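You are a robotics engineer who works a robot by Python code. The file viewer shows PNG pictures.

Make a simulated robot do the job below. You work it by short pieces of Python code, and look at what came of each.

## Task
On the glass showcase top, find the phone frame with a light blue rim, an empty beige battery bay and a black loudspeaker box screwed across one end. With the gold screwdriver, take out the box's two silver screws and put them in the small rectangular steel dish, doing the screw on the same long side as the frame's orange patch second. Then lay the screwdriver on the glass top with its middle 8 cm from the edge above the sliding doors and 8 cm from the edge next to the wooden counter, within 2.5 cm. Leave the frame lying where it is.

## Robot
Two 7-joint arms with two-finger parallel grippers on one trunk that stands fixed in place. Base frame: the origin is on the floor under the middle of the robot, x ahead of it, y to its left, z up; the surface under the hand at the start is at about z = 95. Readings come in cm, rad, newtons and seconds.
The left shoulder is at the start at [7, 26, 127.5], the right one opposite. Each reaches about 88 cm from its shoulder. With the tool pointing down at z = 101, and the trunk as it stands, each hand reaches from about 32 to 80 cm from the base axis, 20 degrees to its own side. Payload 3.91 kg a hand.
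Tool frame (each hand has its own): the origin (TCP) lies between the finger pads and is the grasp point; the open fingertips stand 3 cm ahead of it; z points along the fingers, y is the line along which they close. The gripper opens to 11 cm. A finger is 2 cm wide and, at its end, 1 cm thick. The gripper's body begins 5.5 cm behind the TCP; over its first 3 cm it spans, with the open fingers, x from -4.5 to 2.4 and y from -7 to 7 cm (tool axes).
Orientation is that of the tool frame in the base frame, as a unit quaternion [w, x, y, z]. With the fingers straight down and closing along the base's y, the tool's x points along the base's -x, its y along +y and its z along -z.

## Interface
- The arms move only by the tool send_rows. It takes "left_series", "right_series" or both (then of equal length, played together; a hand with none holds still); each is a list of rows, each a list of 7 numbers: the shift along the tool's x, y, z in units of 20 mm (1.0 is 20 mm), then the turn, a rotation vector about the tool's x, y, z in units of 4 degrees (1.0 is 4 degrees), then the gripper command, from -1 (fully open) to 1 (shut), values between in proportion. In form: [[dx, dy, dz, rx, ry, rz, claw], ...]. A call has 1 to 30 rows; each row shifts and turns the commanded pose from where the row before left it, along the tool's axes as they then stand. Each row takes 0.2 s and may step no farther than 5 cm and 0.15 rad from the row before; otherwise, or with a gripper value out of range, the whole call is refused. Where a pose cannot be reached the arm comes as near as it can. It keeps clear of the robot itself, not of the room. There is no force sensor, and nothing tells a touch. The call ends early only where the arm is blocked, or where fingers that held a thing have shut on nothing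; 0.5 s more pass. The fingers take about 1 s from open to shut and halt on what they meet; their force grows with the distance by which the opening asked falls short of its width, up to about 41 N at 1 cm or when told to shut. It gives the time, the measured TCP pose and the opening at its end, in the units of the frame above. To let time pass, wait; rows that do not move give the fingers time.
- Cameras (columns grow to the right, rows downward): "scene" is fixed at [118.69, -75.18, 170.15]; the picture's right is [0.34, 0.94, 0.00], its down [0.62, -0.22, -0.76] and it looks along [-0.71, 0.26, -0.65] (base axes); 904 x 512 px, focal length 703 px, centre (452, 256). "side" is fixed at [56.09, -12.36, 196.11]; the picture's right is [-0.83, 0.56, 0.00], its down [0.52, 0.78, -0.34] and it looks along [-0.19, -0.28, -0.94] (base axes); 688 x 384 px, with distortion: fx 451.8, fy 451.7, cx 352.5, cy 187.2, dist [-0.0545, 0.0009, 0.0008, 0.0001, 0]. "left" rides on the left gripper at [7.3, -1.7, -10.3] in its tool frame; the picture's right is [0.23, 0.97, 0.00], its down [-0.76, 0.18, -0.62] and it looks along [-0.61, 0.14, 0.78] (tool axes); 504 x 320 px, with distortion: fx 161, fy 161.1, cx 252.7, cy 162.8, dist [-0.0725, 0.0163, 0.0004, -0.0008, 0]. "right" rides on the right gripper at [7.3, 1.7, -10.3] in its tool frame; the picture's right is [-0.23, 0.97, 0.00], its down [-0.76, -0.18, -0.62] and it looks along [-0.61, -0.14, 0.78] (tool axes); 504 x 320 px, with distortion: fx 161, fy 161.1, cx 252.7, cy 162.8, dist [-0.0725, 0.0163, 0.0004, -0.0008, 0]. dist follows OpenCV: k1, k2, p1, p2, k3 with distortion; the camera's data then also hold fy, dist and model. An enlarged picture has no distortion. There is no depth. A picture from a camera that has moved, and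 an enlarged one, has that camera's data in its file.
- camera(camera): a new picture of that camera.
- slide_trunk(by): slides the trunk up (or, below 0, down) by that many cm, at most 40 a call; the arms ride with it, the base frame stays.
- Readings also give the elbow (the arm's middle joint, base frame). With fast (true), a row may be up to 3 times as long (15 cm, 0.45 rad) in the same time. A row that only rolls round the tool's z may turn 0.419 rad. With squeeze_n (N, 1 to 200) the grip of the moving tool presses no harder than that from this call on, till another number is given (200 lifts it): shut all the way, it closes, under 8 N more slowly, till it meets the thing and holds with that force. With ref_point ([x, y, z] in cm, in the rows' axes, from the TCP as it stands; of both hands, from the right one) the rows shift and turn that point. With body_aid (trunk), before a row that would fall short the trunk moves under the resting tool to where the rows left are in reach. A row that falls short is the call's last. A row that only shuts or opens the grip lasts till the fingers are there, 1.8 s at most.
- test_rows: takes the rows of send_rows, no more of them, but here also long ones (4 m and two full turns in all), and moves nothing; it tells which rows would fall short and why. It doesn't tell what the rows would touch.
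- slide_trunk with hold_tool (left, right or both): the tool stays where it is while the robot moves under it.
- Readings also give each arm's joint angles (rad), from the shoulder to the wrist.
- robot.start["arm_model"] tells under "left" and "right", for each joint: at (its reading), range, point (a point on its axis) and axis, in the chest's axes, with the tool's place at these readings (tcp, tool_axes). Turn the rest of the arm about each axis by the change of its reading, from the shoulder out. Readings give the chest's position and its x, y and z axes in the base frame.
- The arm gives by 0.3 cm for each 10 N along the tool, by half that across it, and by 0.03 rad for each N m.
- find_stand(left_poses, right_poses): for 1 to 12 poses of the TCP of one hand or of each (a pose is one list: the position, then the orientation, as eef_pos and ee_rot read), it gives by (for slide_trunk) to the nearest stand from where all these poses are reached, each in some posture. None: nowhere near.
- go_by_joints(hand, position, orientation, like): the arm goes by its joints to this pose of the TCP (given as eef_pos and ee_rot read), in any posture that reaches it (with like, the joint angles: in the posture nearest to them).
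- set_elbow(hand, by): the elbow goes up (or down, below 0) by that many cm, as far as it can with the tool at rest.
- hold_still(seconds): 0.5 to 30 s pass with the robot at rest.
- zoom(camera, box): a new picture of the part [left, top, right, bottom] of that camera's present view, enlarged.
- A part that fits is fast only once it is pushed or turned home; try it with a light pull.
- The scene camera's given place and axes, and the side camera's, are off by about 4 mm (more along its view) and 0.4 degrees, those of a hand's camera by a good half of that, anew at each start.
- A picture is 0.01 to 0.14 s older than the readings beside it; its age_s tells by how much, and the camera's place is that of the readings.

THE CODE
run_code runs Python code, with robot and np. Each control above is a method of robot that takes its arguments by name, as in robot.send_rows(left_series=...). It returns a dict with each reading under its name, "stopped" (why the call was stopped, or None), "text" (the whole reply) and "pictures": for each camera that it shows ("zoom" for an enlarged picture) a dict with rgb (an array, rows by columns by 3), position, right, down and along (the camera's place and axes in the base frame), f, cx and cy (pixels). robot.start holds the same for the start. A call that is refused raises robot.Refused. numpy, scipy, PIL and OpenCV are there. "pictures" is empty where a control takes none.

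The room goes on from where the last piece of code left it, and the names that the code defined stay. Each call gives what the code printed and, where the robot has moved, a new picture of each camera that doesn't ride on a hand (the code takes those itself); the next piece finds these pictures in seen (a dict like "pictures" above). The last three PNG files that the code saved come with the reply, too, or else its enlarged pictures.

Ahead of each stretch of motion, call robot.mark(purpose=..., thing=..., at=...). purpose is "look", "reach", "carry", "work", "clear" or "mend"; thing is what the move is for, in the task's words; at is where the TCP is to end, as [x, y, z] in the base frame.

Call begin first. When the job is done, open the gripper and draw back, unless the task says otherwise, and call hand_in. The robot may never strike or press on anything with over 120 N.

Request:
begin()

```text
The code runs in /workdir/runs/start0.
time: 0.0
left_eef_pos: [51.29, -5.52, 114.41]
left_ee_rot: [0.001, -0.001, 1.0, 0.001]
left_grip_width: 10.99
left_joint angles: [2.21, -0.227, -2.149, 1.419, -0.918, 0.717, -3.009]
left_elbow: [37.07, 15.14, 147.89]
right_eef_pos: [40.23, -48.78, 119.26]
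right_ee_rot: [0.001, -0.001, 1.0, 0.0]
right_grip_width: 11.01
right_joint angles: [-0.304, 2.217, 0.344, 1.99, -1.269, 0.541, 2.285]
right_elbow: [16.57, -55.71, 149.39]
trunk travel left (down, up): [-78.5, 15.5]
chest position: [0.05, 0.02, 127.6]
chest axes: [[1.0, 0.0002, -0.0002], [-0.0002, 1.0, 0.0003], [0.0002, -0.0003, 1.0]]
at 0 s; pictures: scene, side
```

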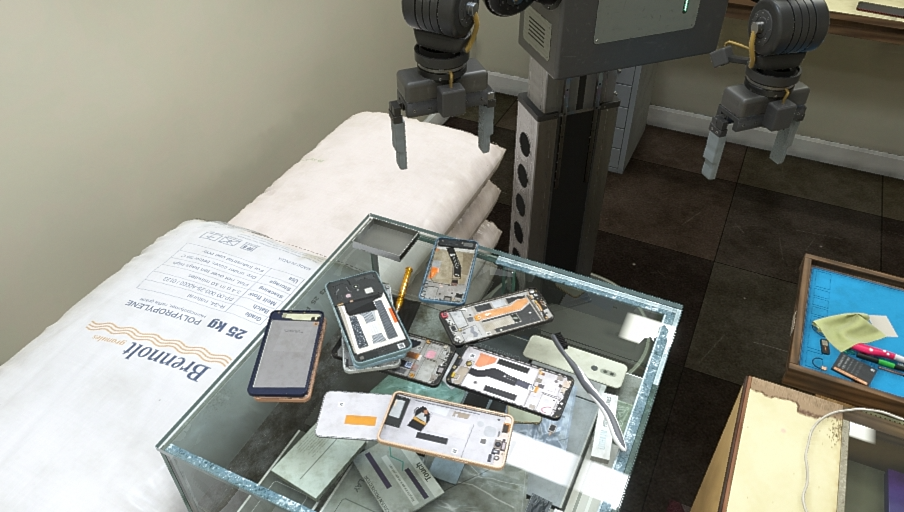

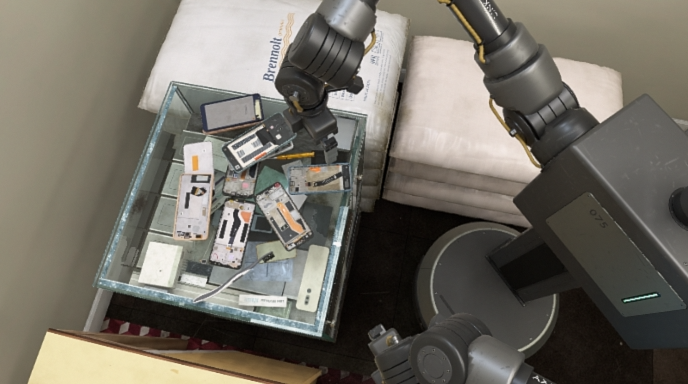

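```python
from PIL import Image
import cv2, json
print(robot.start.keys())
print(robot.start['arm_model'])
def save(p,name):
    Image.fromarray(np.asarray(p['rgb']).astype(np.uint8)).save(name)
def Z(cam,box,name):
    r=robot.zoom(camera=cam,box=box); p=r['pictures']['zoom']; save(p,name); return p
z1=Z('scene',[340,200,520,320],'z1.png')
z2=Z('side',[250,110,380,210],'z2.png')
r=robot.camera(camera='right'); pr=r['pictures']['right']; save(pr,'r.png')
print({k:v for k,v in z1.items() if k!='rgb'}, z1['rgb'].shape)
print({k:v for k,v in pr.items() if k!='rgb'})
```

```text
dict_keys(['stopped', 'text', 'time', 'left_eef_pos', 'left_ee_rot', 'left_grip_width', 'left_joint angles', 'left_elbow', 'right_eef_pos', 'right_ee_rot', 'right_grip_width', 'right_joint angles', 'right_elbow', 'trunk travel left (down, up)', 'chest position', 'chest axes', 'pictures', 'arm_model'])
{'left': {'at': [2.20924, -0.22742, -2.1492, 1.41948, -0.91804, 0.71681, -3.00807], 'range': [[-1.15192, 2.96706], [-0.40143, 2.56563], [-2.56563, 2.56563], [0.03491, 2.51327], [-1.46608, 1.46608], [-2.00713, 2.00713], [-3.00197, 3.00197]], 'point': [[6.98, 18.81, 0.0], [6.98, 26.05, 0.0], [15.86, 23.49, 6.59], [37.12, 14.99, 20.27], [46.17, -4.83, 11.69], [51.22, -5.5, 5.85], [51.22, -5.51, 0.35]], 'axis': [[0.0, -1.0, 0.0003], [-0.5961, 0.0002, 0.8029], [-0.7822, 0.2254, -0.5808], [0.5982, 0.5324, -0.5989], [-0.747, 0.0999, -0.6573], [0.1328, 0.9911, -0.0003], [-0.0003, 0.0003, 1.0]], 'slides': [False, False, False, False, False, False, False], 'tcp': [51.22, -5.51, -13.15], 'tool_axes': [[-1.0, -0.0003, -0.0003], [-0.0003, 1.0, -0.0003], [0.0003, -0.0003, -1.0]]}, 'right': {'at': [-0.30316, 2.21587, 0.34348, 1.98898, -1.26798, 0.5407, 2.28499], 'range': [[-1.15192, 2.96706], [-0.40143, 2.56563], [-2.56563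, 2.56563], [0.03491, 2.51327], [-1.46608, 1.46608], [-2.00713, 2.00713], [-3.00197, 3.00197]], 'point': [[6.98, -18.74, 0.01], [6.98, -25.98, 0.02], [9.02, -35.05, 6.53], [16.81, -55.58, 21.66], [37.62, -45.77, 17.33], [40.23, -48.79, 10.69], [40.24, -48.79, 5.19]], 'axis': [[0.0, -1.0, 0.0003], [-0.9544, 0.0001, 0.2984], [0.1794, -0.7989, 0.574], [-0.0968, 0.5663, 0.8185], [0.5615, -0.6479, 0.5147], [0.7556, 0.6551, 0.0004], [0.0003, 0.0002, -1.0]], 'slides': [False, False, False, False, False, False, False], 'tcp': [40.24, -48.78, -8.31], 'tool_axes': [[-1.0, 0.0, -0.0003], [0.0, 1.0, 0.0002], [0.0003, 0.0002, -1.0]]}}
{'position': array([118.69, -75.18, 170.15]), 'right': array([0.3394, 0.9406, 0.    ]), 'down': array([ 0.6158, -0.2222, -0.7559]), 'along': array([-0.711 ,  0.2566, -0.6547]), 'f': 3001.0, 'cx': 545.9, 'cy': 238.9, 'age_s': 0.128} (512, 904, 3)
{'position': array([ 33.01, -47.19, 129.39]), 'right': array([0.2274, 0.9738, 0.    ]), 'down': array([ 0.7613, -0.1778,  0.6235]), 'along': array([ 0.6071, -0.1418, -0.7819]), 'f': 161.0, 'cx': 252.7, 'cy': 162.8, 'fy': 161.1, 'dist': array([-0.0725,  0.0163,  0.0004, -0.0008,  0.    ]), 'model': 'radial', 'age_s': 0.139}
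at 0 s; pictures: z1.png, z2.png, r.png
```

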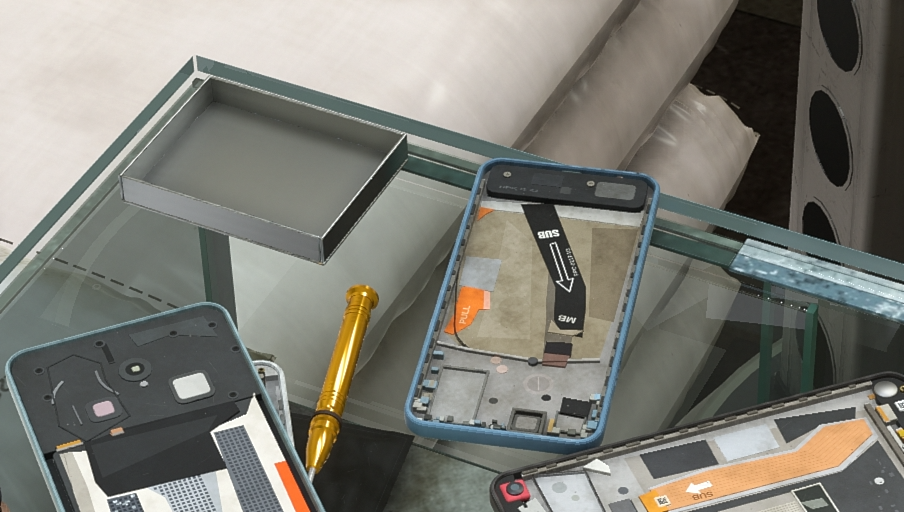

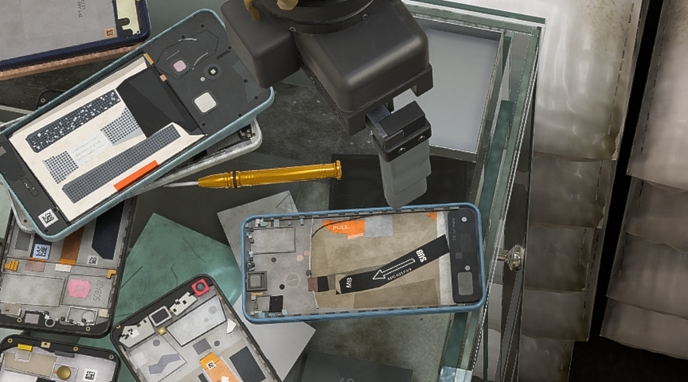

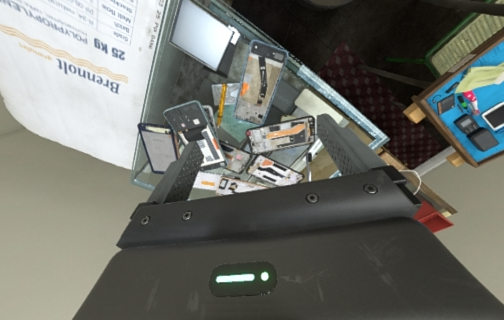

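```python
z3=Z('scene',[420,228,490,268],'z1.png')
z4=Z('side',[305,152,375,200],'z2.png')
z5=Z('right',[190,30,330,130],'z3.png')
for z in (z3,z4,z5): print({k:v for k,v in z.items() if k!='rgb'}, z['rgb'].shape)
```

```text
{'position': array([118.69, -75.18, 170.15]), 'right': array([0.3394, 0.9406, 0.    ]), 'down': array([ 0.6158, -0.2222, -0.7559]), 'along': array([-0.711 ,  0.2566, -0.6547]), 'f': 9002.9, 'cx': 413.6, 'cy': 358.4, 'age_s': 0.128} (512, 904, 3)
{'position': array([ 56.09, -12.36, 196.11]), 'right': array([-0.8308,  0.5566,  0.    ]), 'down': array([ 0.5229,  0.7805, -0.3426]), 'along': array([-0.1907, -0.2847, -0.9395]), 'f': 3597.0, 'cx': 443.6, 'cy': 280.4, 'age_s': 0.13} (382, 688, 3)
{'position': array([ 33.01, -47.19, 129.39]), 'right': array([0.2274, 0.9738, 0.    ]), 'down': array([ 0.7613, -0.1778,  0.6235]), 'along': array([ 0.6071, -0.1418, -0.7819]), 'f': 474.5, 'cx': 228.1, 'cy': 415.8, 'age_s': 0.139} (319, 504, 3)
at 0 s; pictures: z1.png, z2.png, z3.png
```

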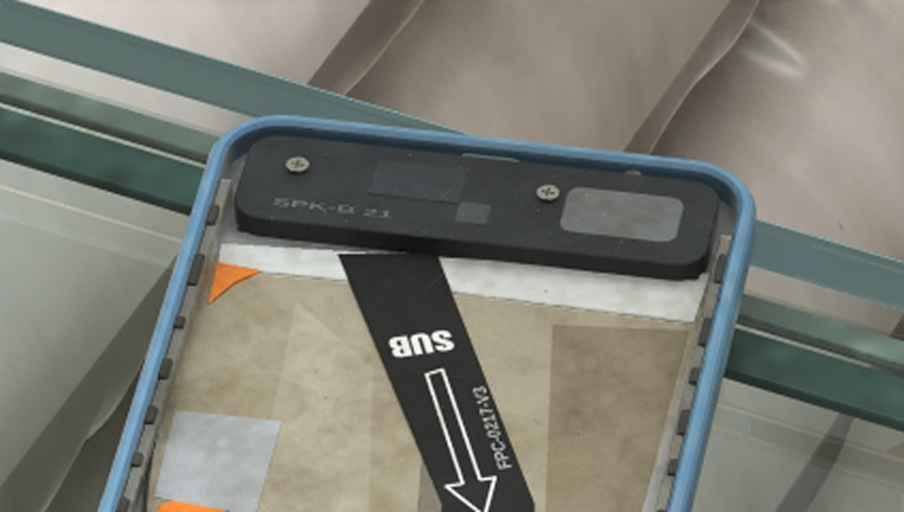

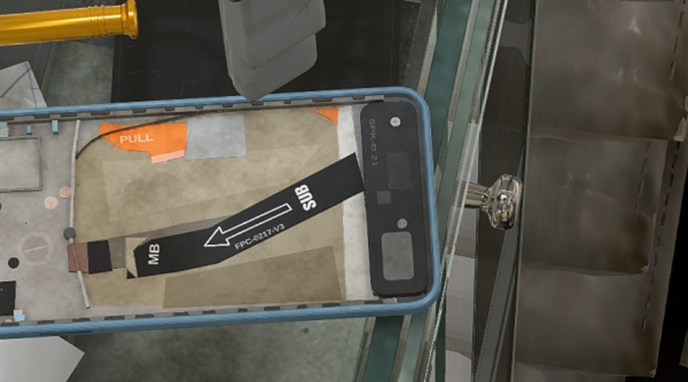

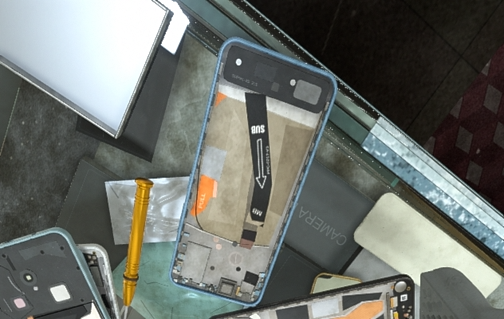

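```python
z6=Z('scene',[365,258,445,326],'z1.png')
z7=Z('side',[265,140,325,172],'z2.png')
z8=Z('right',[195,75,255,135],'z3.png')
for z in (z6,z7,z8): print({k:v for k,v in z.items() if k!='rgb'}, z['rgb'].shape)
```

```text
{'position': array([118.69, -75.18, 170.15]), 'right': array([0.3394, 0.9406, 0.    ]), 'down': array([ 0.6158, -0.2222, -0.7559]), 'along': array([-0.711 ,  0.2566, -0.6547]), 'f': 5295.8, 'cx': 805.9, 'cy': -15.1, 'age_s': 0.128} (512, 904, 3)
{'position': array([ 56.09, -12.36, 196.11]), 'right': array([-0.8308,  0.5566,  0.    ]), 'down': array([ 0.5229,  0.7805, -0.3426]), 'along': array([-0.1907, -0.2847, -0.9395]), 'f': 5164.9, 'cx': 1002.8, 'cy': 548.3, 'age_s': 0.13} (382, 688, 3)
{'position': array([ 33.01, -47.19, 129.39]), 'right': array([0.2274, 0.9738, 0.    ]), 'down': array([ 0.7613, -0.1778,  0.6235]), 'along': array([ 0.6071, -0.1418, -0.7819]), 'f': 821.2, 'cx': 397.1, 'cy': 461.1, 'age_s': 0.139} (319, 504, 3)
at 0 s; pictures: z1.png, z2.png, z3.png
```

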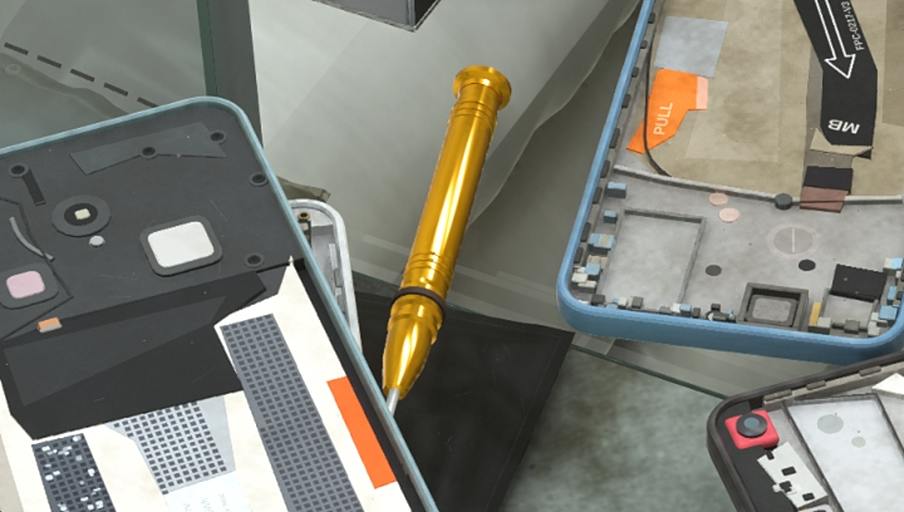

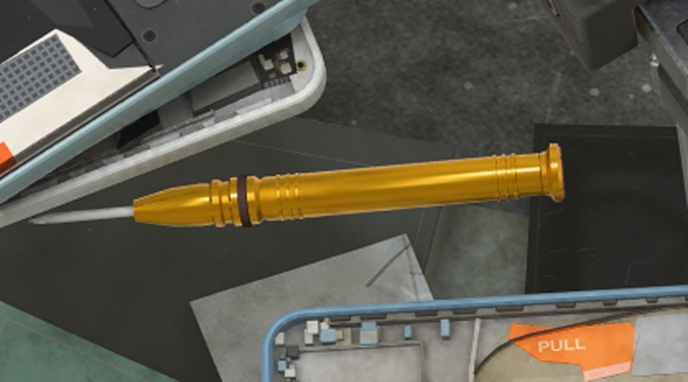

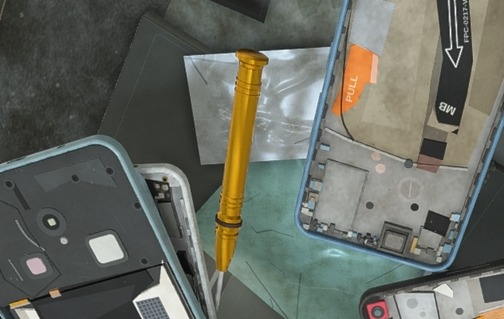

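```python
z9=Z('scene',[370,50,520,180],'z1.png')
z10=Z('scene',[680,30,840,190],'z2.png')
pl=robot.camera(camera='left')['pictures']['left']; save(pl,'z3.png')
```

```text
at 0 s; pictures: z1.png, z2.png, z3.png
```

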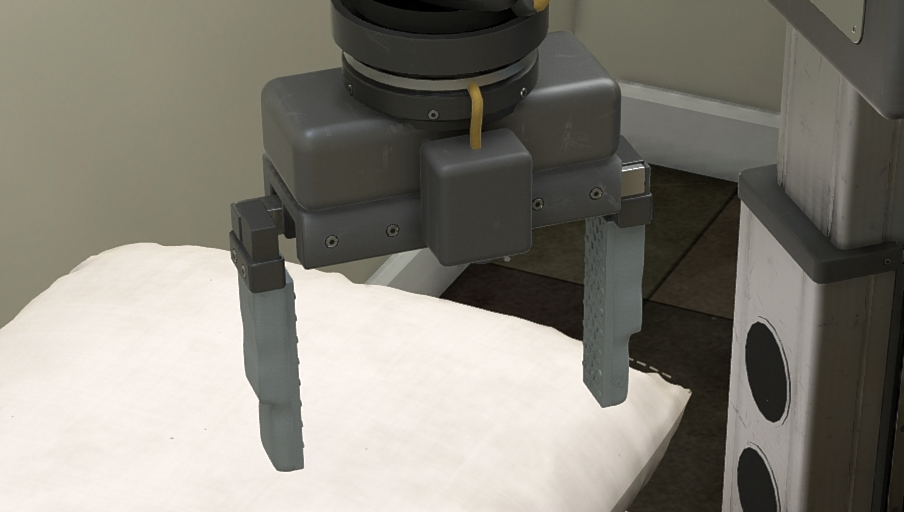

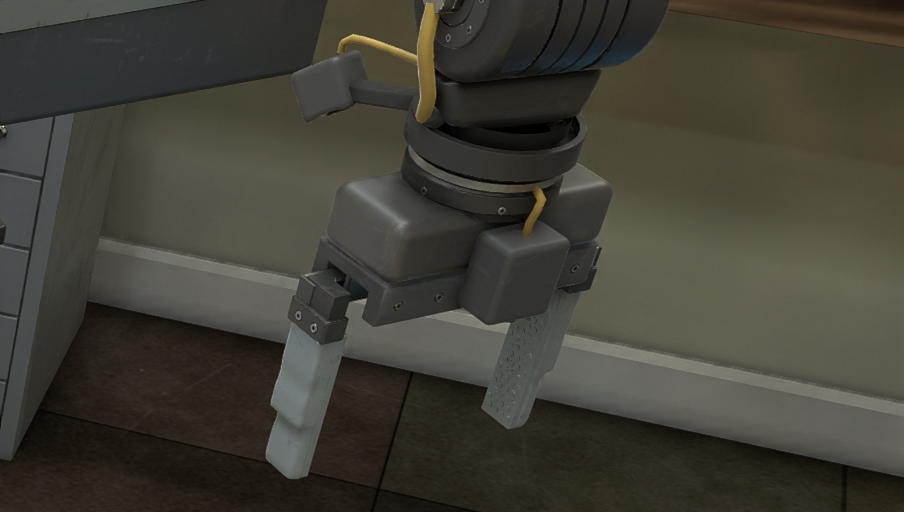

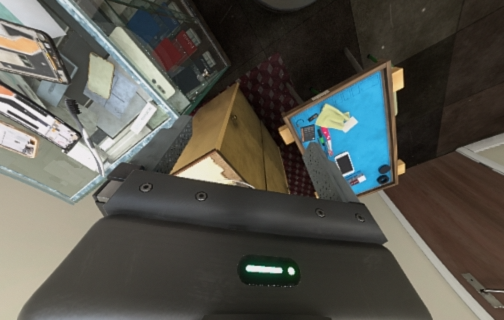

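```python
from scipy.spatial.transform import Rotation as Rot
from scipy.optimize import least_squares
np.set_printoptions(precision=3,suppress=True,linewidth=160)
def camR(p):
    R=np.array([p['right'],p['down'],p['along']],float).T
    U,_,Vt=np.linalg.svd(R); return U@Vt
def ray(p,uv):
    fx=p['f']; fy=p.get('fy',fx)
    if p.get('dist') is not None:
        K=np.array([[fx,0,p['cx']],[0,fy,p['cy']],[0,0,1]])
        xy=cv2.undistortPoints(np.array([[uv]],float),K,np.array(p['dist'],float))[0,0]
    else: xy=[(uv[0]-p['cx'])/fx,(uv[1]-p['cy'])/fy]
    d=camR(p)@np.array([xy[0],xy[1],1.]); return np.array(p['position'],float),d/np.linalg.norm(d)
def proj(p,X):
    c=camR(p).T@(np.array(X,float)-p['position']); x,y=c[0]/c[2],c[1]/c[2]
    fx=p['f']; fy=p.get('fy',fx)
    if p.get('dist') is not None:
        k1,k2,p1,p2,k3=p['dist']; r2=x*x+y*y; s=1+k1*r2+k2*r2*r2+k3*r2**3
        x,y=x*s+2*p1*x*y+p2*(r2+2*x*x), y*s+p1*(r2+2*y*y)+2*p2*x*y
    return np.array([fx*x+p['cx'],fy*y+p['cy']])
def onz(p,uv,z):
    o,d=ray(p,uv); return o+d*(z-o[2])/d[2]
def tri(obs):
    A=np.zeros((3,3));b=np.zeros(3);rs=[ray(p,uv) for p,uv in obs]
    for o,d in rs:
        M=np.eye(3)-np.outer(d,d);A+=M;b+=M@o
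    X=np.linalg.solve(A,b)
    return X,[round(float(np.linalg.norm(np.cross(X-o,d))),3) for o,d in rs]
print('screw orange side',tri([(z3,(297,164)),(z4,(395.5,122)),(z5,(238.5,62))]))
print('screw other',tri([(z3,(547.5,192)),(z4,(402,223.5)),(z5,(287,82))]))
print('cap',tri([(z6,(483,85)),(z7,(556,172)),(z8,(252,57))]))
print('ring',tri([(z6,(419,305)),(z7,(244,201)),(z8,(229,223))]))
print('nose',tri([(z6,(394,392)),(z7,(134,210)),(z8,(221,268))]))
zs=Z('side',[80,70,390,350],'z1.png')
zc=Z('scene',[140,190,720,512],'z2.png')
zl=Z('left',[0,0,260,230],'z3.png')
```

```text
screw orange side (array([ 34.415, -46.907,  96.763]), [0.564, 0.514, 0.245])
screw other (array([ 35.979, -44.216,  96.654]), [0.672, 0.433, 0.342])
cap (array([ 39.07 , -54.125,  96.599]), [0.54, 0.587, 0.284])
ring (array([ 44.868, -57.229,  96.522]), [0.506, 0.595, 0.27])
nose (array([ 46.836, -58.374,  96.31 ]), [0.532, 0.65, 0.319])
at 0 s; pictures: z1.png, z2.png, z3.png
```

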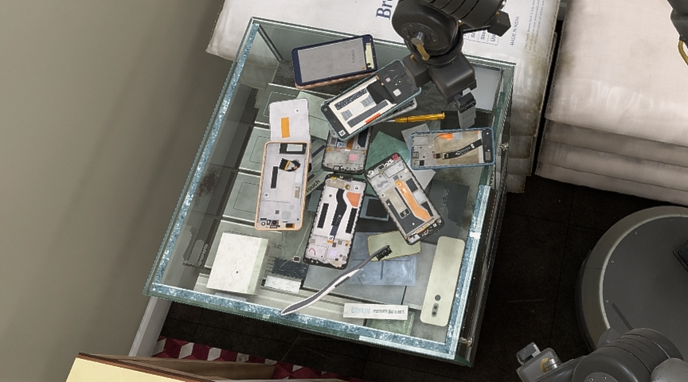

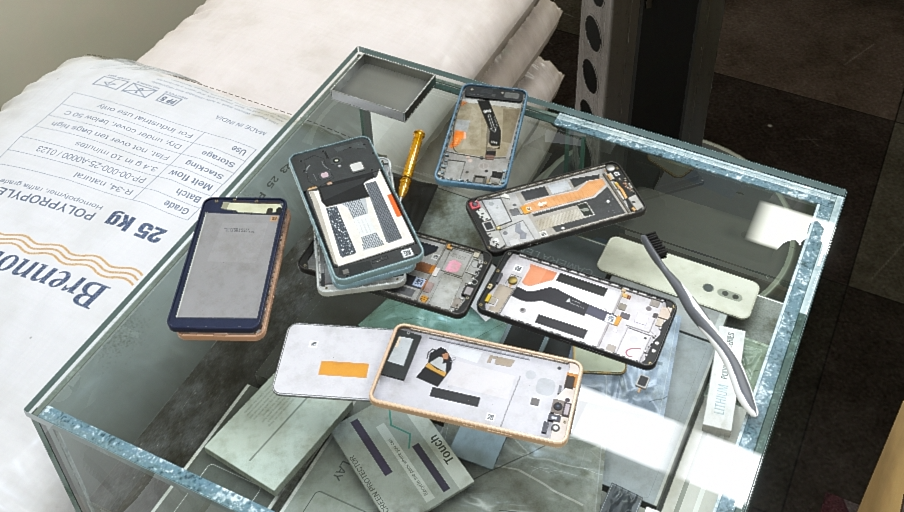

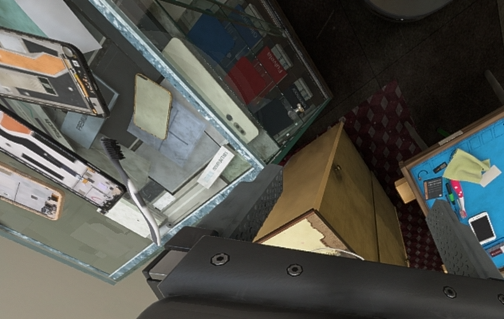

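```python
def projN(p,X):
    X=np.asarray(X,float); c=(X-p['position'])@camR(p); x=c[...,0]/c[...,2]; y=c[...,1]/c[...,2]
    fx=p['f']; fy=p.get('fy',fx)
    if p.get('dist') is not None:
        k1,k2,p1,p2,k3=p['dist']; r2=x*x+y*y; s=1+k1*r2+k2*r2*r2+k3*r2**3
        x,y=x*s+2*p1*x*y+p2*(r2+2*x*x), y*s+p1*(r2+2*y*y)+2*p2*x*y
    return np.stack([fx*x+p['cx'],fy*y+p['cy']],-1)
def ortho(p,x0,x1,y0,y1,z,res):
    # columns: +y , rows: +x
    ys=np.arange(y0,y1,res); xs=np.arange(x0,x1,res)
    Y,X=np.meshgrid(ys,xs); uv=projN(p,np.stack([X,Y,np.full_like(X,z)],-1)).astype(np.float32)
    return cv2.remap(np.asarray(p['rgb']).astype(np.uint8),uv[...,0],uv[...,1],cv2.INTER_CUBIC)
def grid(im,x0,y0,res,step=5):
    im=im.copy()
    for x in np.arange(np.ceil(x0/step)*step,x0+im.shape[0]*res,step):
        r=int(round((x-x0)/res)); cv2.line(im,(0,r),(im.shape[1],r),(255,0,0),1); cv2.putText(im,'%g'%x,(2,r-2),0,0.4,(255,255,0),1)
    for y in np.arange(np.ceil(y0/step)*step,y0+im.shape[1]*res,step):
        c=int(round((y-y0)/res)); cv2.line(im,(c,0),(c,im.shape[0]),(255,0,0),1); cv2.putText(im,'%g'%y,(c+2,12),0,0.4,(255,255,0),1)
    return im
for p,n in ((zs,'z1.png'),(zc,'z2.png')):
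    Image.fromarray(grid(ortho(p,25,85,-75,-10,95.5,0.07),25,-75,0.07)).save(n)
state=robot.start
print(robot.zoom(camera='right',box=[0,0,504,320]).keys())
zr=Z('right',[110,0,410,230],'z3.png')
```

```text
dict_keys(['stopped', 'text', '0.93 times; it has an f, cx and cy of its own', 'pictures'])
at 0 s; pictures: z1.png, z2.png, z3.png
```

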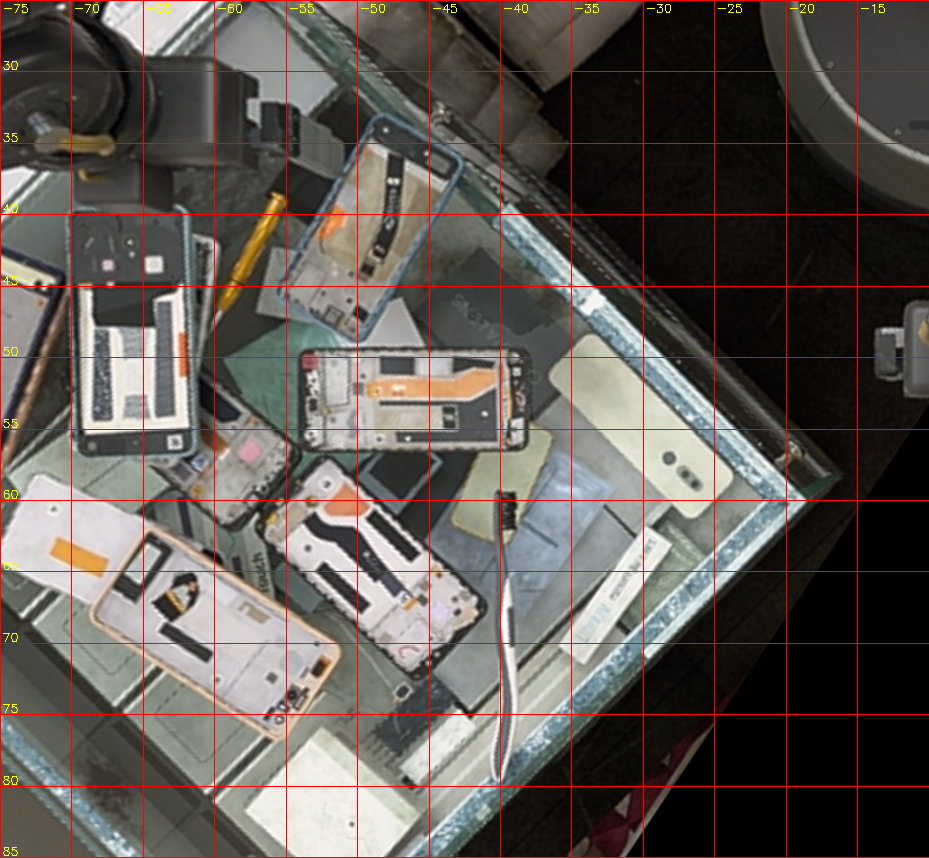

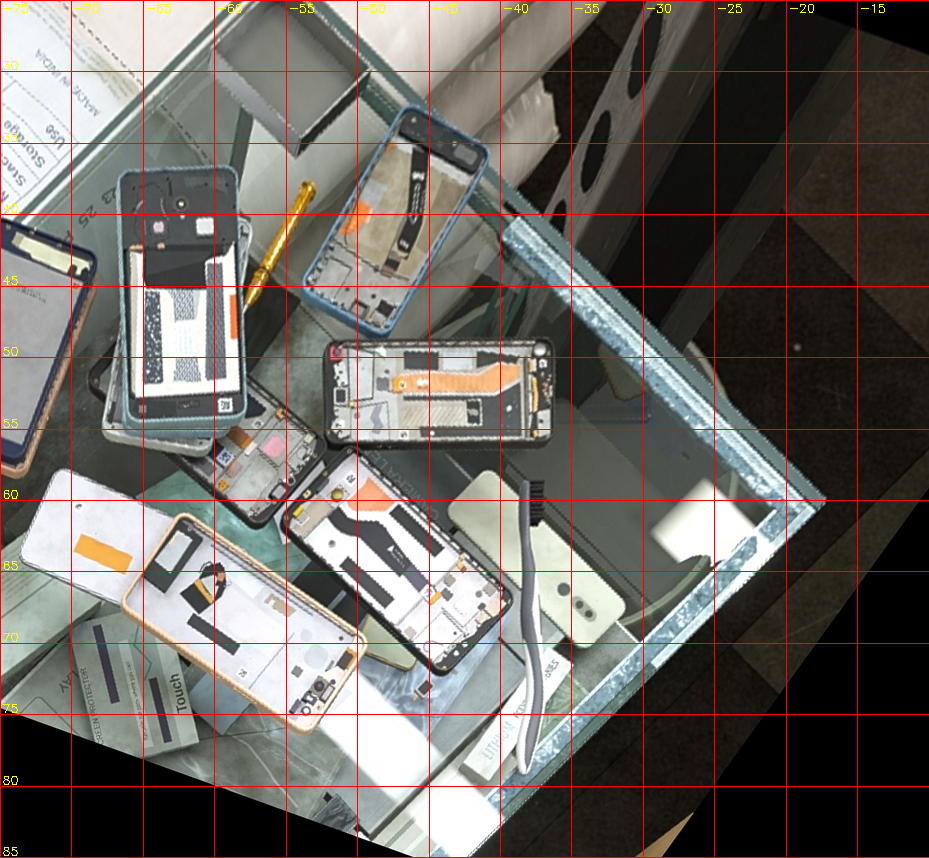

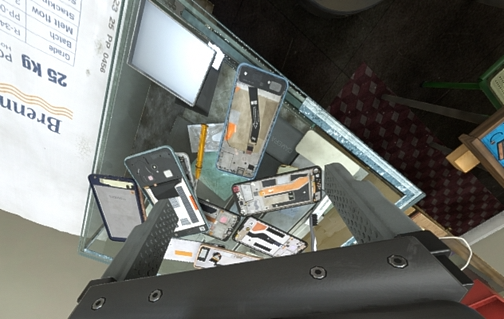

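```python
SIZE={'scene':(904,512),'side':(688,384),'left':(504,320),'right':(504,320)}
def full(cam):
    p=robot.camera(camera=cam)['pictures'][cam]; p=dict(p); p['cam']=cam; return p
def zoomat(cam,X,mag=6,base=None,uv=None):
    base=base or full(cam); W,H=SIZE[cam]
    u,v=proj(base,X) if uv is None else uv; w=W/mag/2; h=H/mag/2
    u=min(max(u,w),W-w); v=min(max(v,h),H-h)
    p=dict(robot.zoom(camera=cam,box=[int(round(u-w)),int(round(v-h)),int(round(u+w)),int(round(v+h))])['pictures']['zoom']); p['cam']=cam; return p
B={c:full(c) for c in SIZE}
feat={'sub':(37.8,-46.5,96),'pull':(40.6,-50.8,96),'mb':(42.8,-47.8,96),'bport':(46.3,-50.7,96),'qr1':(52,-47.7,96),'chip1':(53.8,-42.7,96),'red':(50,-52.3,96),'end1':(52,-38.5,96),
 'qr2':(58.6,-51.2,96),'qr3':(66.6,-45.8,96),'q4':(72.4,-59,96),'or5':(63.8,-68.7,95.5),'pink':(56.4,-56.6,96),'chip':(73.3,-46,95.5),'camA':(42.3,-62.3,98),'qrA':(54.7,-61,98),'cam5':(73.5,-53.5,96)}
rows=[];P0={}
for k,X in feat.items():
    row=[]
    for c in SIZE:
        uv=proj(B[c],X); W,H=SIZE[c]
        if 3<uv[0]<W-3 and 3<uv[1]<H-3:
            p=zoomat(c,X,6,B[c]); P0[k,c]=p
            im=ortho(p,X[0]-3,X[0]+3,X[1]-3,X[1]+3,X[2],0.04)[:150,:150]
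        else: im=np.zeros((150,150,3),np.uint8)
        im=im.copy(); cv2.putText(im,k+' '+c,(2,12),0,0.4,(255,255,0),1); row.append(im)
    rows.append(np.hstack(row))
rows.append(np.zeros_like(rows[0]))
Image.fromarray(np.hstack([np.vstack(rows[:9]),np.vstack(rows[9:])])).save('z1.png')
```

```text
at 0 s; pictures: z1.png
```

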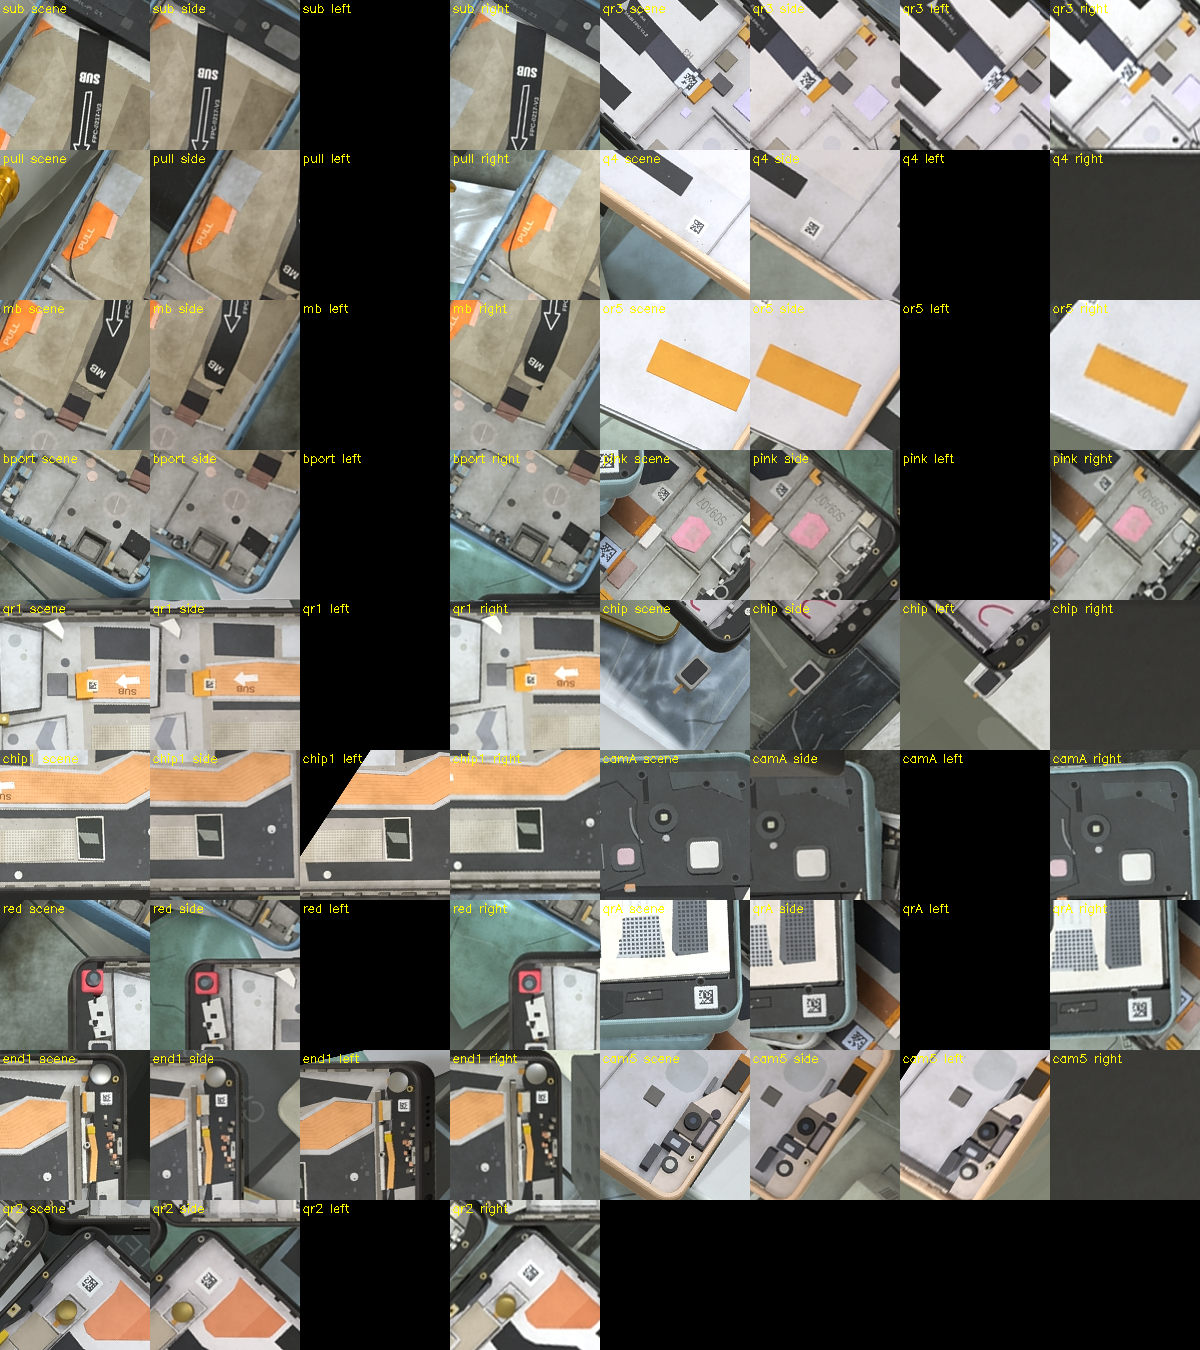

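```python
def gray(im): return cv2.GaussianBlur(cv2.cvtColor(im,cv2.COLOR_RGB2GRAY).astype(np.float32),(0,0),1.2)
def orthoc(p,X,half,res=0.02):
    n=int(round(half/res)); a=np.arange(-n,n+1)*res
    Y,Xx=np.meshgrid(X[1]+a,X[0]+a); uv=projN(p,np.stack([Xx,Y,np.full_like(Xx,X[2])],-1)).astype(np.float32)
    return cv2.remap(np.asarray(p['rgb']).astype(np.uint8),uv[...,0],uv[...,1],cv2.INTER_CUBIC)
def match(T,p,X,half,res=0.02):
    I=orthoc(p,X,half,res); m=cv2.matchTemplate(gray(I),gray(T),cv2.TM_CCOEFF_NORMED)
    r,c=np.unravel_index(np.argmax(m),m.shape); s=m[r,c]; dr=dc=0
    if 0<r<m.shape[0]-1 and 0<c<m.shape[1]-1:
        dr=0.5*(m[r-1,c]-m[r+1,c])/(m[r-1,c]-2*s+m[r+1,c]); dc=0.5*(m[r,c-1]-m[r,c+1])/(m[r,c-1]-2*s+m[r,c+1])
    Xm=np.array([X[0]+(r+dr-(m.shape[0]-1)/2)*res,X[1]+(c+dc-(m.shape[1]-1)/2)*res,X[2]])
    return proj(p,Xm),float(s),Xm
cent={'sub':('sub',90,78,.6),'pull':('pull',86,87,.6),'mb':('mb',98,73,.55),'dot1':('bport',117,74,.4),'qr1':('qr1',92,85,.35),'chip1':('chip1',90,88,1.0),'end1':('end1',107,48,.35),'qr2':('qr2',90,81,.5),'qr3':('qr3',88,81,.45),'q4':('q4',97,76,.5),'or5':('or5',100,75,2.2),'pink':('pink',63,43,.35),'camA':('camA',104,106,.8),'qrA':('qrA',105,97,.5),'cam5':('cam5',53,47,.55)}
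def pose(st,h):
    q=st[h+'_ee_rot']; return np.array(st[h+'_eef_pos'],float),Rot.from_quat([q[1],q[2],q[3],q[0]]).as_matrix()
OBS=[];TPL={};PTS={}
def meta(p): return {k:v for k,v in p.items() if k!='rgb'}
for k,(src,u,v,h) in cent.items():
    X0=feat[src]; X=np.array([X0[0]-3+v*.04,X0[1]-3+u*.04,X0[2]])
    T=orthoc(P0[src,'scene'],X,h); TPL[k]=(T,h); PTS[k]=X
    OBS.append((k,meta(P0[src,'scene']),proj(P0[src,'scene'],X),'s0')); out=[]
    for c in ('side','left','right'):
        if (src,c) in P0:
            g=X+{'side':[0,-1.3,0],'left':[0,0.2,0],'right':[0,-0.5,0]}[c]
            uv,s,Xm=match(T,P0[src,c],g,h+0.8)
            out.append((c,round(s,2),(Xm-X)[:2].round(2)))
            if s>0.72: OBS.append((k,meta(P0[src,c]),uv,'s0'))
    print(k,out)
a=zoomat('right',None,2.2,B['right'],uv=(252,160)); save(a,'z1.png'); print(meta(a))
b=zoomat('scene',np.array(state['right_eef_pos'])+[0,0,2],4.5,B['scene']); save(b,'z2.png')
c_=zoomat('side',np.array(state['left_eef_pos'])+[0,-3,4],6,B['side']); save(c_,'z3.png')
```

```text
sub [('side', 0.98, array([-0.17, -1.26])), ('right', 0.98, array([-0.25, -0.5 ]))]
pull [('side', 0.97, array([-0.21, -1.26])), ('right', 0.97, array([-0.3 , -0.43]))]
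mb [('side', 0.98, array([-0.15, -1.27])), ('right', 0.99, array([-0.27, -0.48]))]
dot1 [('side', 1.0, array([-0.18, -1.24])), ('right', 1.0, array([-0.37, -0.42]))]
qr1 [('side', 0.95, array([-0.04, -1.32])), ('right', 0.93, array([-0.22, -0.47]))]
chip1 [('side', 0.98, array([-0.1 , -1.24])), ('left', 0.95, array([0.01, 0.28])), ('right', 0.96, array([-0.36, -0.47]))]
end1 [('side', 0.99, array([ 0.08, -1.4 ])), ('left', 0.97, array([ 0.29, -0.1 ])), ('right', 0.98, array([-0.04, -0.57]))]
qr2 [('side', 0.97, array([-0.12, -1.23])), ('right', 0.93, array([-0.43, -0.37]))]
qr3 [('side', 0.81, array([-0.02, -1.27])), ('left', 0.72, array([0.1 , 0.13])), ('right', 0.68, array([-0.34, -0.47]))]
q4 [('side', 0.95, array([ 0.08, -1.4 ])), ('right', 0.45, array([-0.28, -1.04]))]
or5 [('side', 0.98, array([ 0.18, -1.62])), ('right', 0.97, array([ 0.16, -0.51]))]
pink [('side', 0.95, array([-0.16, -1.27])), ('right', 0.89, array([-0.42, -0.33]))]
camA [('side', 0.99, array([ 0.33, -1.73])), ('right', 1.0, array([ 0.5 , -0.72]))]
qrA [('side', 0.98, array([ 0.34, -1.68])), ('right', 0.95, array([ 0.49, -0.65]))]
cam5 [('side', 0.99, array([ 0. , -1.3])), ('left', 0.95, array([0.01, 0.28])), ('right', 0.41, array([ 0.29, -0.93]))]
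{'position': array([ 33.01, -47.19, 129.39]), 'right': array([0.227, 0.974, 0.   ]), 'down': array([ 0.761, -0.178,  0.624]), 'along': array([ 0.607, -0.142, -0.782]), 'f': 335.2, 'cx': 252.9, 'cy': 165.9, 'age_s': 0.139, 'cam': 'right'}
at 0 s; pictures: z1.png, z2.png, z3.png
```

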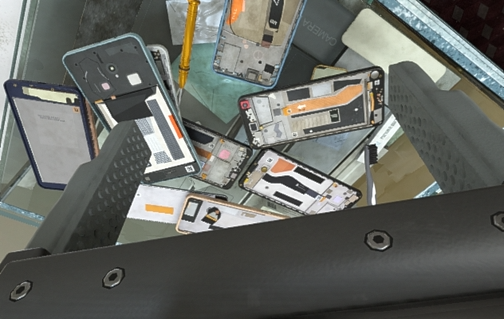

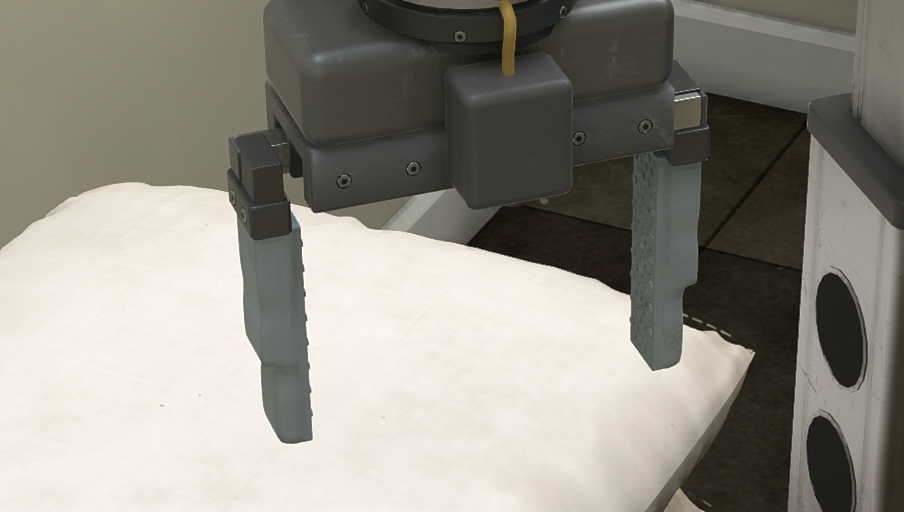

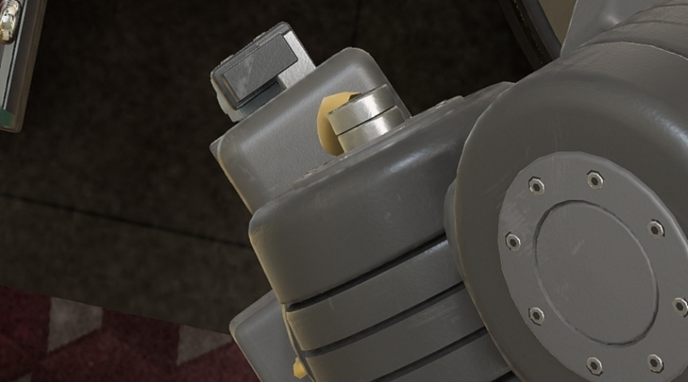

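```python
def crop(p,uv,half=25,sc=4,mark=True):
    M=np.array([[sc,0,-(uv[0]-half)*sc],[0,sc,-(uv[1]-half)*sc]],float)
    im=cv2.warpAffine(np.asarray(p['rgb']).astype(np.uint8),M,(2*half*sc,2*half*sc),flags=cv2.INTER_CUBIC)
    if mark:
        c=half*sc
        for d in ((1,0),(-1,0),(0,1),(0,-1)): cv2.line(im,(c+d[0]*(c-12),c+d[1]*(c-12)),(c+d[0]*c,c+d[1]*c),(255,0,0),1)
        cv2.circle(im,(c,c),1,(255,0,0),-1)
    return im
def totool(st,h,X):
    t,R=pose(st,h); return R.T@(X-t)
def fromtool(st,h,x):
    t,R=pose(st,h); return R@np.array(x,float)+t
def hit(p,uv,P,n):
    o,d=ray(p,uv); return o+d*((P-o)@n)/(d@n)
t,R=pose(state,'right')
for uv in ((344,181),(413.5,168.5),(579,138.5),(645.5,126.5)): print(totool(state,'right',hit(b,uv,t+R@[-2.2,0,0],R[:,0])))
for uv in ((21,291),(113.5,277),(378,239.5)): print(totool(state,'right',hit(a,uv,t+R@[2.2,0,0],R[:,0])))
t,R=pose(state,'left')
for uv in ((398,305),(440,297),(575,268.5)): print(totool(state,'left',hit(z10,uv,t+R@[-2.2,0,0],R[:,0])))
for uv in ((146,187),(201,196),(320,212),(361,217)): print(totool(state,'left',hit(pl,uv,t+R@[2.2,0,0],R[:,0])))
for h in ('left','right'):
    t,R=pose(state,h); print(h,totool(state,h,B[h]['position']),R.T@camR(B[h]))
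print(state['left_ee_rot'],state['right_ee_rot'],state['right_eef_pos'])
```

```text
[-2.2   -3.94  -6.403]
[-2.2   -1.872 -6.406]
[-2.2    3.154 -6.42 ]
[-2.2    5.214 -6.424]
[ 2.2   -4.433 -6.381]
[ 2.2   -2.374 -6.365]
[ 2.2    2.657 -6.38 ]
[-2.2   -4.23  -6.791]
[-2.2   -2.071 -6.743]
[-2.2    4.996 -6.731]
[ 2.2   -4.427 -6.305]
[ 2.2   -2.384 -6.311]
[ 2.2    2.62  -6.259]
[ 2.2    4.758 -6.245]
left [  7.293  -1.535 -10.278] [[ 0.226 -0.762 -0.606]
 [ 0.974  0.178  0.139]
 [ 0.002 -0.622  0.783]]
right [  7.197   1.604 -10.144] [[-0.229 -0.762 -0.605]
 [ 0.973 -0.179 -0.143]
 [ 0.    -0.622  0.783]]
[0.001, -0.001, 1.0, 0.001] [0.001, -0.001, 1.0, 0.0] [40.23, -48.78, 119.26]
at 0 s; pictures: none, as the robot has not moved
```

```python
from scipy.ndimage import map_coordinates
from scipy.optimize import minimize
def symc(p,uv,rad,search=4):
    g=cv2.GaussianBlur(cv2.cvtColor(np.asarray(p['rgb']).astype(np.uint8),cv2.COLOR_RGB2GRAY).astype(np.float32),(0,0),0.8)
    a=np.arange(-rad,rad+.01,0.5); dx,dy=np.meshgrid(a,a); m=dx**2+dy**2<=rad**2; dx=dx[m];dy=dy[m]
    def f(c):
        A=map_coordinates(g,[c[1]+dy,c[0]+dx],order=1,mode='nearest'); Bb=A[::-1]; A=A-A.mean();Bb=Bb-Bb.mean()
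        return -(A@Bb)/(A@A+len(A)*30)
    best=min(((f((uv[0]+i,uv[1]+j)),uv[0]+i,uv[1]+j) for i in range(-search,search+1) for j in range(-search,search+1)))
    r=minimize(f,best[1:],method='Nelder-Mead',options=dict(initial_simplex=[best[1:],[best[1]+.6,best[2]],[best[1],best[2]+.6]],xatol=.02,fatol=1e-5)); return r.x,-r.fun
ST={'s0':state}; TOBS=[]; ims=[]
bolts=[-4.55,-2.5,2.5,4.55]
def addb(p,uv,h,sx,i,sk,rad=7,search=3):
    c,s=symc(p,uv,rad,search); ims.append(crop(p,c,20,3)); TOBS.append((('bolt',h,sx,i),meta(p),c,sk)); print(h,sx,i,c,round(s,2))
for i,uv in enumerate(((344,181),(413.5,168.5),(579,138.5),(645.5,126.5))): addb(b,uv,'right',-1,i,'s0')
z10=dict(z10);z10['cam']='scene'
for i,uv in zip((0,1,3),((398,305),(440,297),(575,268.5))): addb(z10,uv,'left',-1,i,'s0',5,1)
for h,uvs in (('right',((145,219),(187,215),(311,198),(371,189))),('left',((146,187),(201,196),(320,212),(361,217)))):
    for i,uv in enumerate(uvs):
        p=zoomat(h,None,3,B[h],uv=uv); o,d=ray(B[h],uv); addb(p,proj(p,o+d*5),h,1,i,'s0',14,4)
ims.append(ims[0]*0)
Image.fromarray(np.vstack([np.hstack(ims[:8]),np.hstack(ims[8:16])])).save('z1.png')
d_=zoomat('side',np.array(state['right_eef_pos'])+[0,5,0],8,B['side']); save(d_,'z2.png')
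```

```text
right -1 0 [343.957 180.733] 0.42
right -1 1 [409.884 165.814] 0.31
right -1 2 [578.26  138.091] 0.5
right -1 3 [644.943 126.275] 0.65
left -1 0 [398.5   305.643] 0.37
left -1 1 [438.791 297.   ] 0.4
left -1 3 [575.146 268.086] 0.27
right 1 0 [262.356 156.885] 0.65
right 1 1 [262.179 152.33 ] 0.73
right 1 2 [243.179 153.344] 0.59
right 1 3 [236.67  155.183] 0.26
left 1 0 [263.366 156.672] 0.62
left 1 1 [261.569 154.512] 0.44
left 1 2 [234.318 146.746] 0.27
left 1 3 [237.044 151.186] 0.14
at 0 s; pictures: z1.png, z2.png
```

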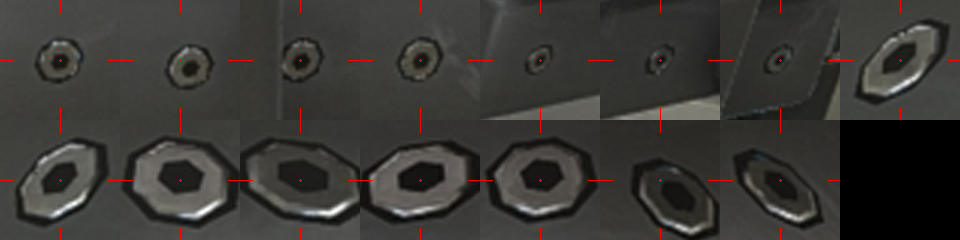

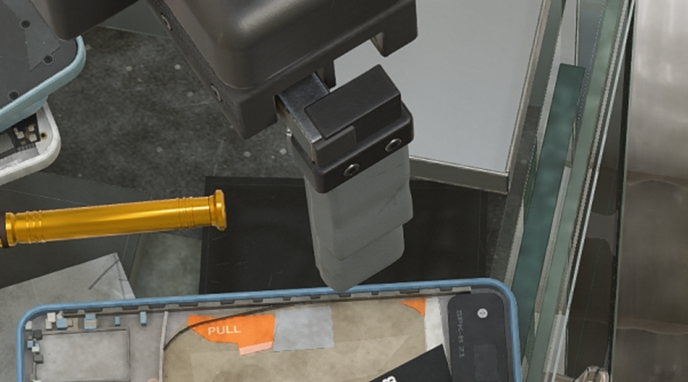

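```python
def fix(i,d):
    k,m,uv,sk=TOBS[i]; TOBS[i]=(k,m,np.array(uv)+d,sk)
fix(1,[3.4,2.8]);fix(10,[1,-1]);fix(13,[6,5.3]);fix(14,[-.3,3]);fix(5,[.5,0])
TOBS+= [(('fb','right',-1,1),meta(d_),np.array((351.5,170.3)),'s0'),(('fb','right',1,1),meta(d_),np.array((393.3,144.3)),'s0'),
 (('fb','right',1,-1),meta(b),np.array((232.7,198)),'s0'),(('fb','right',-1,-1),meta(b),np.array((243.5,216.5)),'s0'),
 (('fb','left',1,-1),meta(z10),np.array((298.7,315.7)),'s0'),(('fb','left',-1,-1),meta(z10),np.array((313.7,325.7)),'s0')]
CAMS=list(SIZE); COR={c:np.zeros(6) for c in CAMS}; G=np.array([2.2,2.5,4.55,-6.4,0.6,1.6,-4.5]); NOI={}
def corr(p,cor=None,n=None):
    cor=COR[p['cam']] if cor is None else cor
    R=camR(p); q=dict(p); pos=np.array(p['position'])+R@cor[:3]; R=R@Rot.from_rotvec(cor[3:]).as_matrix()
    if n is not None: pos=pos+n[:3]; R=Rot.from_rotvec(n[3:]).as_matrix()@R
    q['position']=pos; q['right'],q['down'],q['along']=R.T; return q
def toolpt(k,G,st):
    if k[0]=='bolt': return np.array([k[2]*G[0],[-G[2],-G[1],G[1],G[2]][k[3]],G[3]])
    if k[0]=='fb': return np.array([k[2]*G[4],k[3]*(st[k[1]+'_grip_width']/2+G[5]),G[6]])
def BA(verbose=True):
    global G
    names=sorted({o[0] for o in OBS}); nk=sorted({(o[3],o[1]['cam']) for o in OBS if o[1]['cam'] in('left','right')}|{(o[3],o[0][1]) for o in TOBS})
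    x0=np.concatenate([np.concatenate([COR[c] for c in CAMS]),G,np.concatenate([PTS[n] for n in names]),np.zeros(6*len(nk))])
    def un(x):
        return {c:x[6*i:6*i+6] for i,c in enumerate(CAMS)},x[24:31],{n:x[31+3*i:34+3*i] for i,n in enumerate(names)},{n:x[31+3*len(names)+6*i:37+3*len(names)+6*i] for i,n in enumerate(nk)}
    def res(x):
        C,g,P,N=un(x); r=[]
        for k,m,uv,sk in OBS:
            q=corr(m,C[m['cam']],N.get((sk,m['cam']))); r+=list((proj(q,P[k])-uv)/0.6)
        for k,m,uv,sk in TOBS:
            st=ST[sk]; t,R=pose(st,k[1]); X=t+R@toolpt(k,g,st)
            if m['cam']!=k[1]: n=N[sk,k[1]]; X=X+n[:3]+np.cross(n[3:],X-(t+R@[7.3,0,-10.3]))
            q=corr(m,C[m['cam']]); r+=list((proj(q,X)-uv)/(2.0 if m['cam']==k[1] else 0.8))
        for c in CAMS:
            s=[.3,.3,.5,.005,.005,.005] if c in('scene','side') else [.17,.17,.25,.003,.003,.003]
            r+=list(C[c]/s)
        for n in nk: r+=list(N[n]/[.03,.03,.03,.0012,.0012,.0012])
        r+=list((g-[2.2,2.5,4.55,-6.4,0.6,1.6,-4.5])/[.2,.5,.5,.5,.5,.5,.8])
        return np.array(r)
    s=least_squares(res,x0,loss='soft_l1',f_scale=2,x_scale='jac'); C,G,P,N=un(s.x); COR.update(C); PTS.update(P); NOI.update(N)
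    cov=np.linalg.inv(s.jac.T@s.jac); sd=np.sqrt(np.diag(cov))
    if verbose:
        r=res(s.x); print('rms obs',np.sqrt(np.mean(r[:2*len(OBS)]**2)),'tool',np.sqrt(np.mean(r[2*len(OBS):2*len(OBS)+2*len(TOBS)]**2)))
        for c in CAMS: print(c,COR[c][:3],np.degrees(COR[c][3:]))
        print('G',G)
        for i,n in enumerate(names): print(n,PTS[n],sd[31+3*i:34+3*i])
    return res(s.x)
r=BA()
```

```text
rms obs 0.29264310195524457 tool 0.5309975937997059
scene [-0.095  0.154 -0.72 ] [-0.151 -0.322  0.218]
side [ 0.255  0.072 -0.348] [-0.294  0.106 -0.044]
left [-0.079 -0.1   -0.187] [0.064 0.007 0.193]
right [-0.146 -0.096 -0.03 ] [-0.023 -0.153 -0.001]
G [ 2.337  2.516  4.587 -6.349  0.552  1.632 -4.794]
cam5 [ 72.487 -55.097  95.473] [0.071 0.055 0.155]
camA [ 43.887 -62.048  98.025] [0.066 0.055 0.153]
chip1 [ 54.213 -42.727  95.369] [0.059 0.044 0.15 ]
dot1 [ 46.013 -49.7    95.339] [0.062 0.047 0.154]
end1 [ 50.983 -37.921  95.566] [0.056 0.043 0.149]
mb [ 42.492 -47.567  95.385] [0.062 0.047 0.156]
or5 [ 64.013 -68.589  95.291] [0.079 0.061 0.157]
pink [ 54.965 -57.827  95.375] [0.067 0.052 0.153]
pull [ 40.792 -51.067  95.364] [0.064 0.05  0.158]
q4 [ 72.616 -58.897  95.604] [0.075 0.057 0.155]
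qr1 [ 52.346 -47.724  95.472] [0.061 0.046 0.152]
qr2 [ 58.749 -51.28   95.369] [0.064 0.048 0.151]
qr3 [ 66.931 -45.946  95.493] [0.064 0.049 0.15 ]
qrA [ 55.931 -60.679  97.987] [0.067 0.052 0.15 ]
sub [ 37.636 -46.582  95.368] [0.064 0.049 0.161]
at 0 s; pictures: none, as the robot has not moved
```

```python
def tag(p,c): p=dict(p); p['cam']=c; return p
z1,z3,z6,zc=[tag(p,'scene') for p in (z1,z3,z6,zc)]; z2,z4,z7,zs=[tag(p,'side') for p in (z2,z4,z7,zs)]; z5,z8=[tag(p,'right') for p in (z5,z8)]
def ctri(obs): return tri([(corr(p),uv) for p,uv in obs])
S2=ctri([(z3,(297,164)),(z4,(395.5,122)),(z5,(238.5,62))]); S1=ctri([(z3,(547.5,192)),(z4,(402,223.5)),(z5,(287,82))])
print(S1,S2)
print('cap',ctri([(z6,(483,85)),(z7,(556,172)),(z8,(252,57))]))
print('ring',ctri([(z6,(419,305)),(z7,(244,201)),(z8,(229,223))]))
print('nose',ctri([(z6,(394,392)),(z7,(134,210)),(z8,(221,268))]))
print('tip',onz(corr(z7),(28,221),95.6))
ims=[]
for c,m in (('side',5),('scene',4),('right',2)):
    p=zoomat(c,[40,-54,95.6],m,B[c]); ims.append(grid(ortho(corr(p),30,52,-64,-46,95.6,0.025),30,-64,0.025,2))
Image.fromarray(np.hstack([ims[0],ims[2]])).save('z1.png')
e1=zoomat('side',[47.3,-58.3,95.6],22,B['side']); save(e1,'z2.png')
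e2=zoomat('side',[39.8,-54.3,95.6],22,B['side']); save(e2,'z3.png')
```

```text
(array([ 35.676, -44.299,  95.589]), [0.136, 0.087, 0.208]) (array([ 34.075, -47.042,  95.673]), [0.006, 0.017, 0.017])
cap (array([ 38.839, -54.385,  95.623]), [0.01, 0.025, 0.026])
ring (array([ 44.739, -57.519,  95.647]), [0.023, 0.054, 0.04])
nose (array([ 46.736, -58.675,  95.456]), [0.011, 0.016, 0.019])
tip [ 48.762 -59.634  95.6  ]
at 0 s; pictures: z1.png, z2.png, z3.png
```

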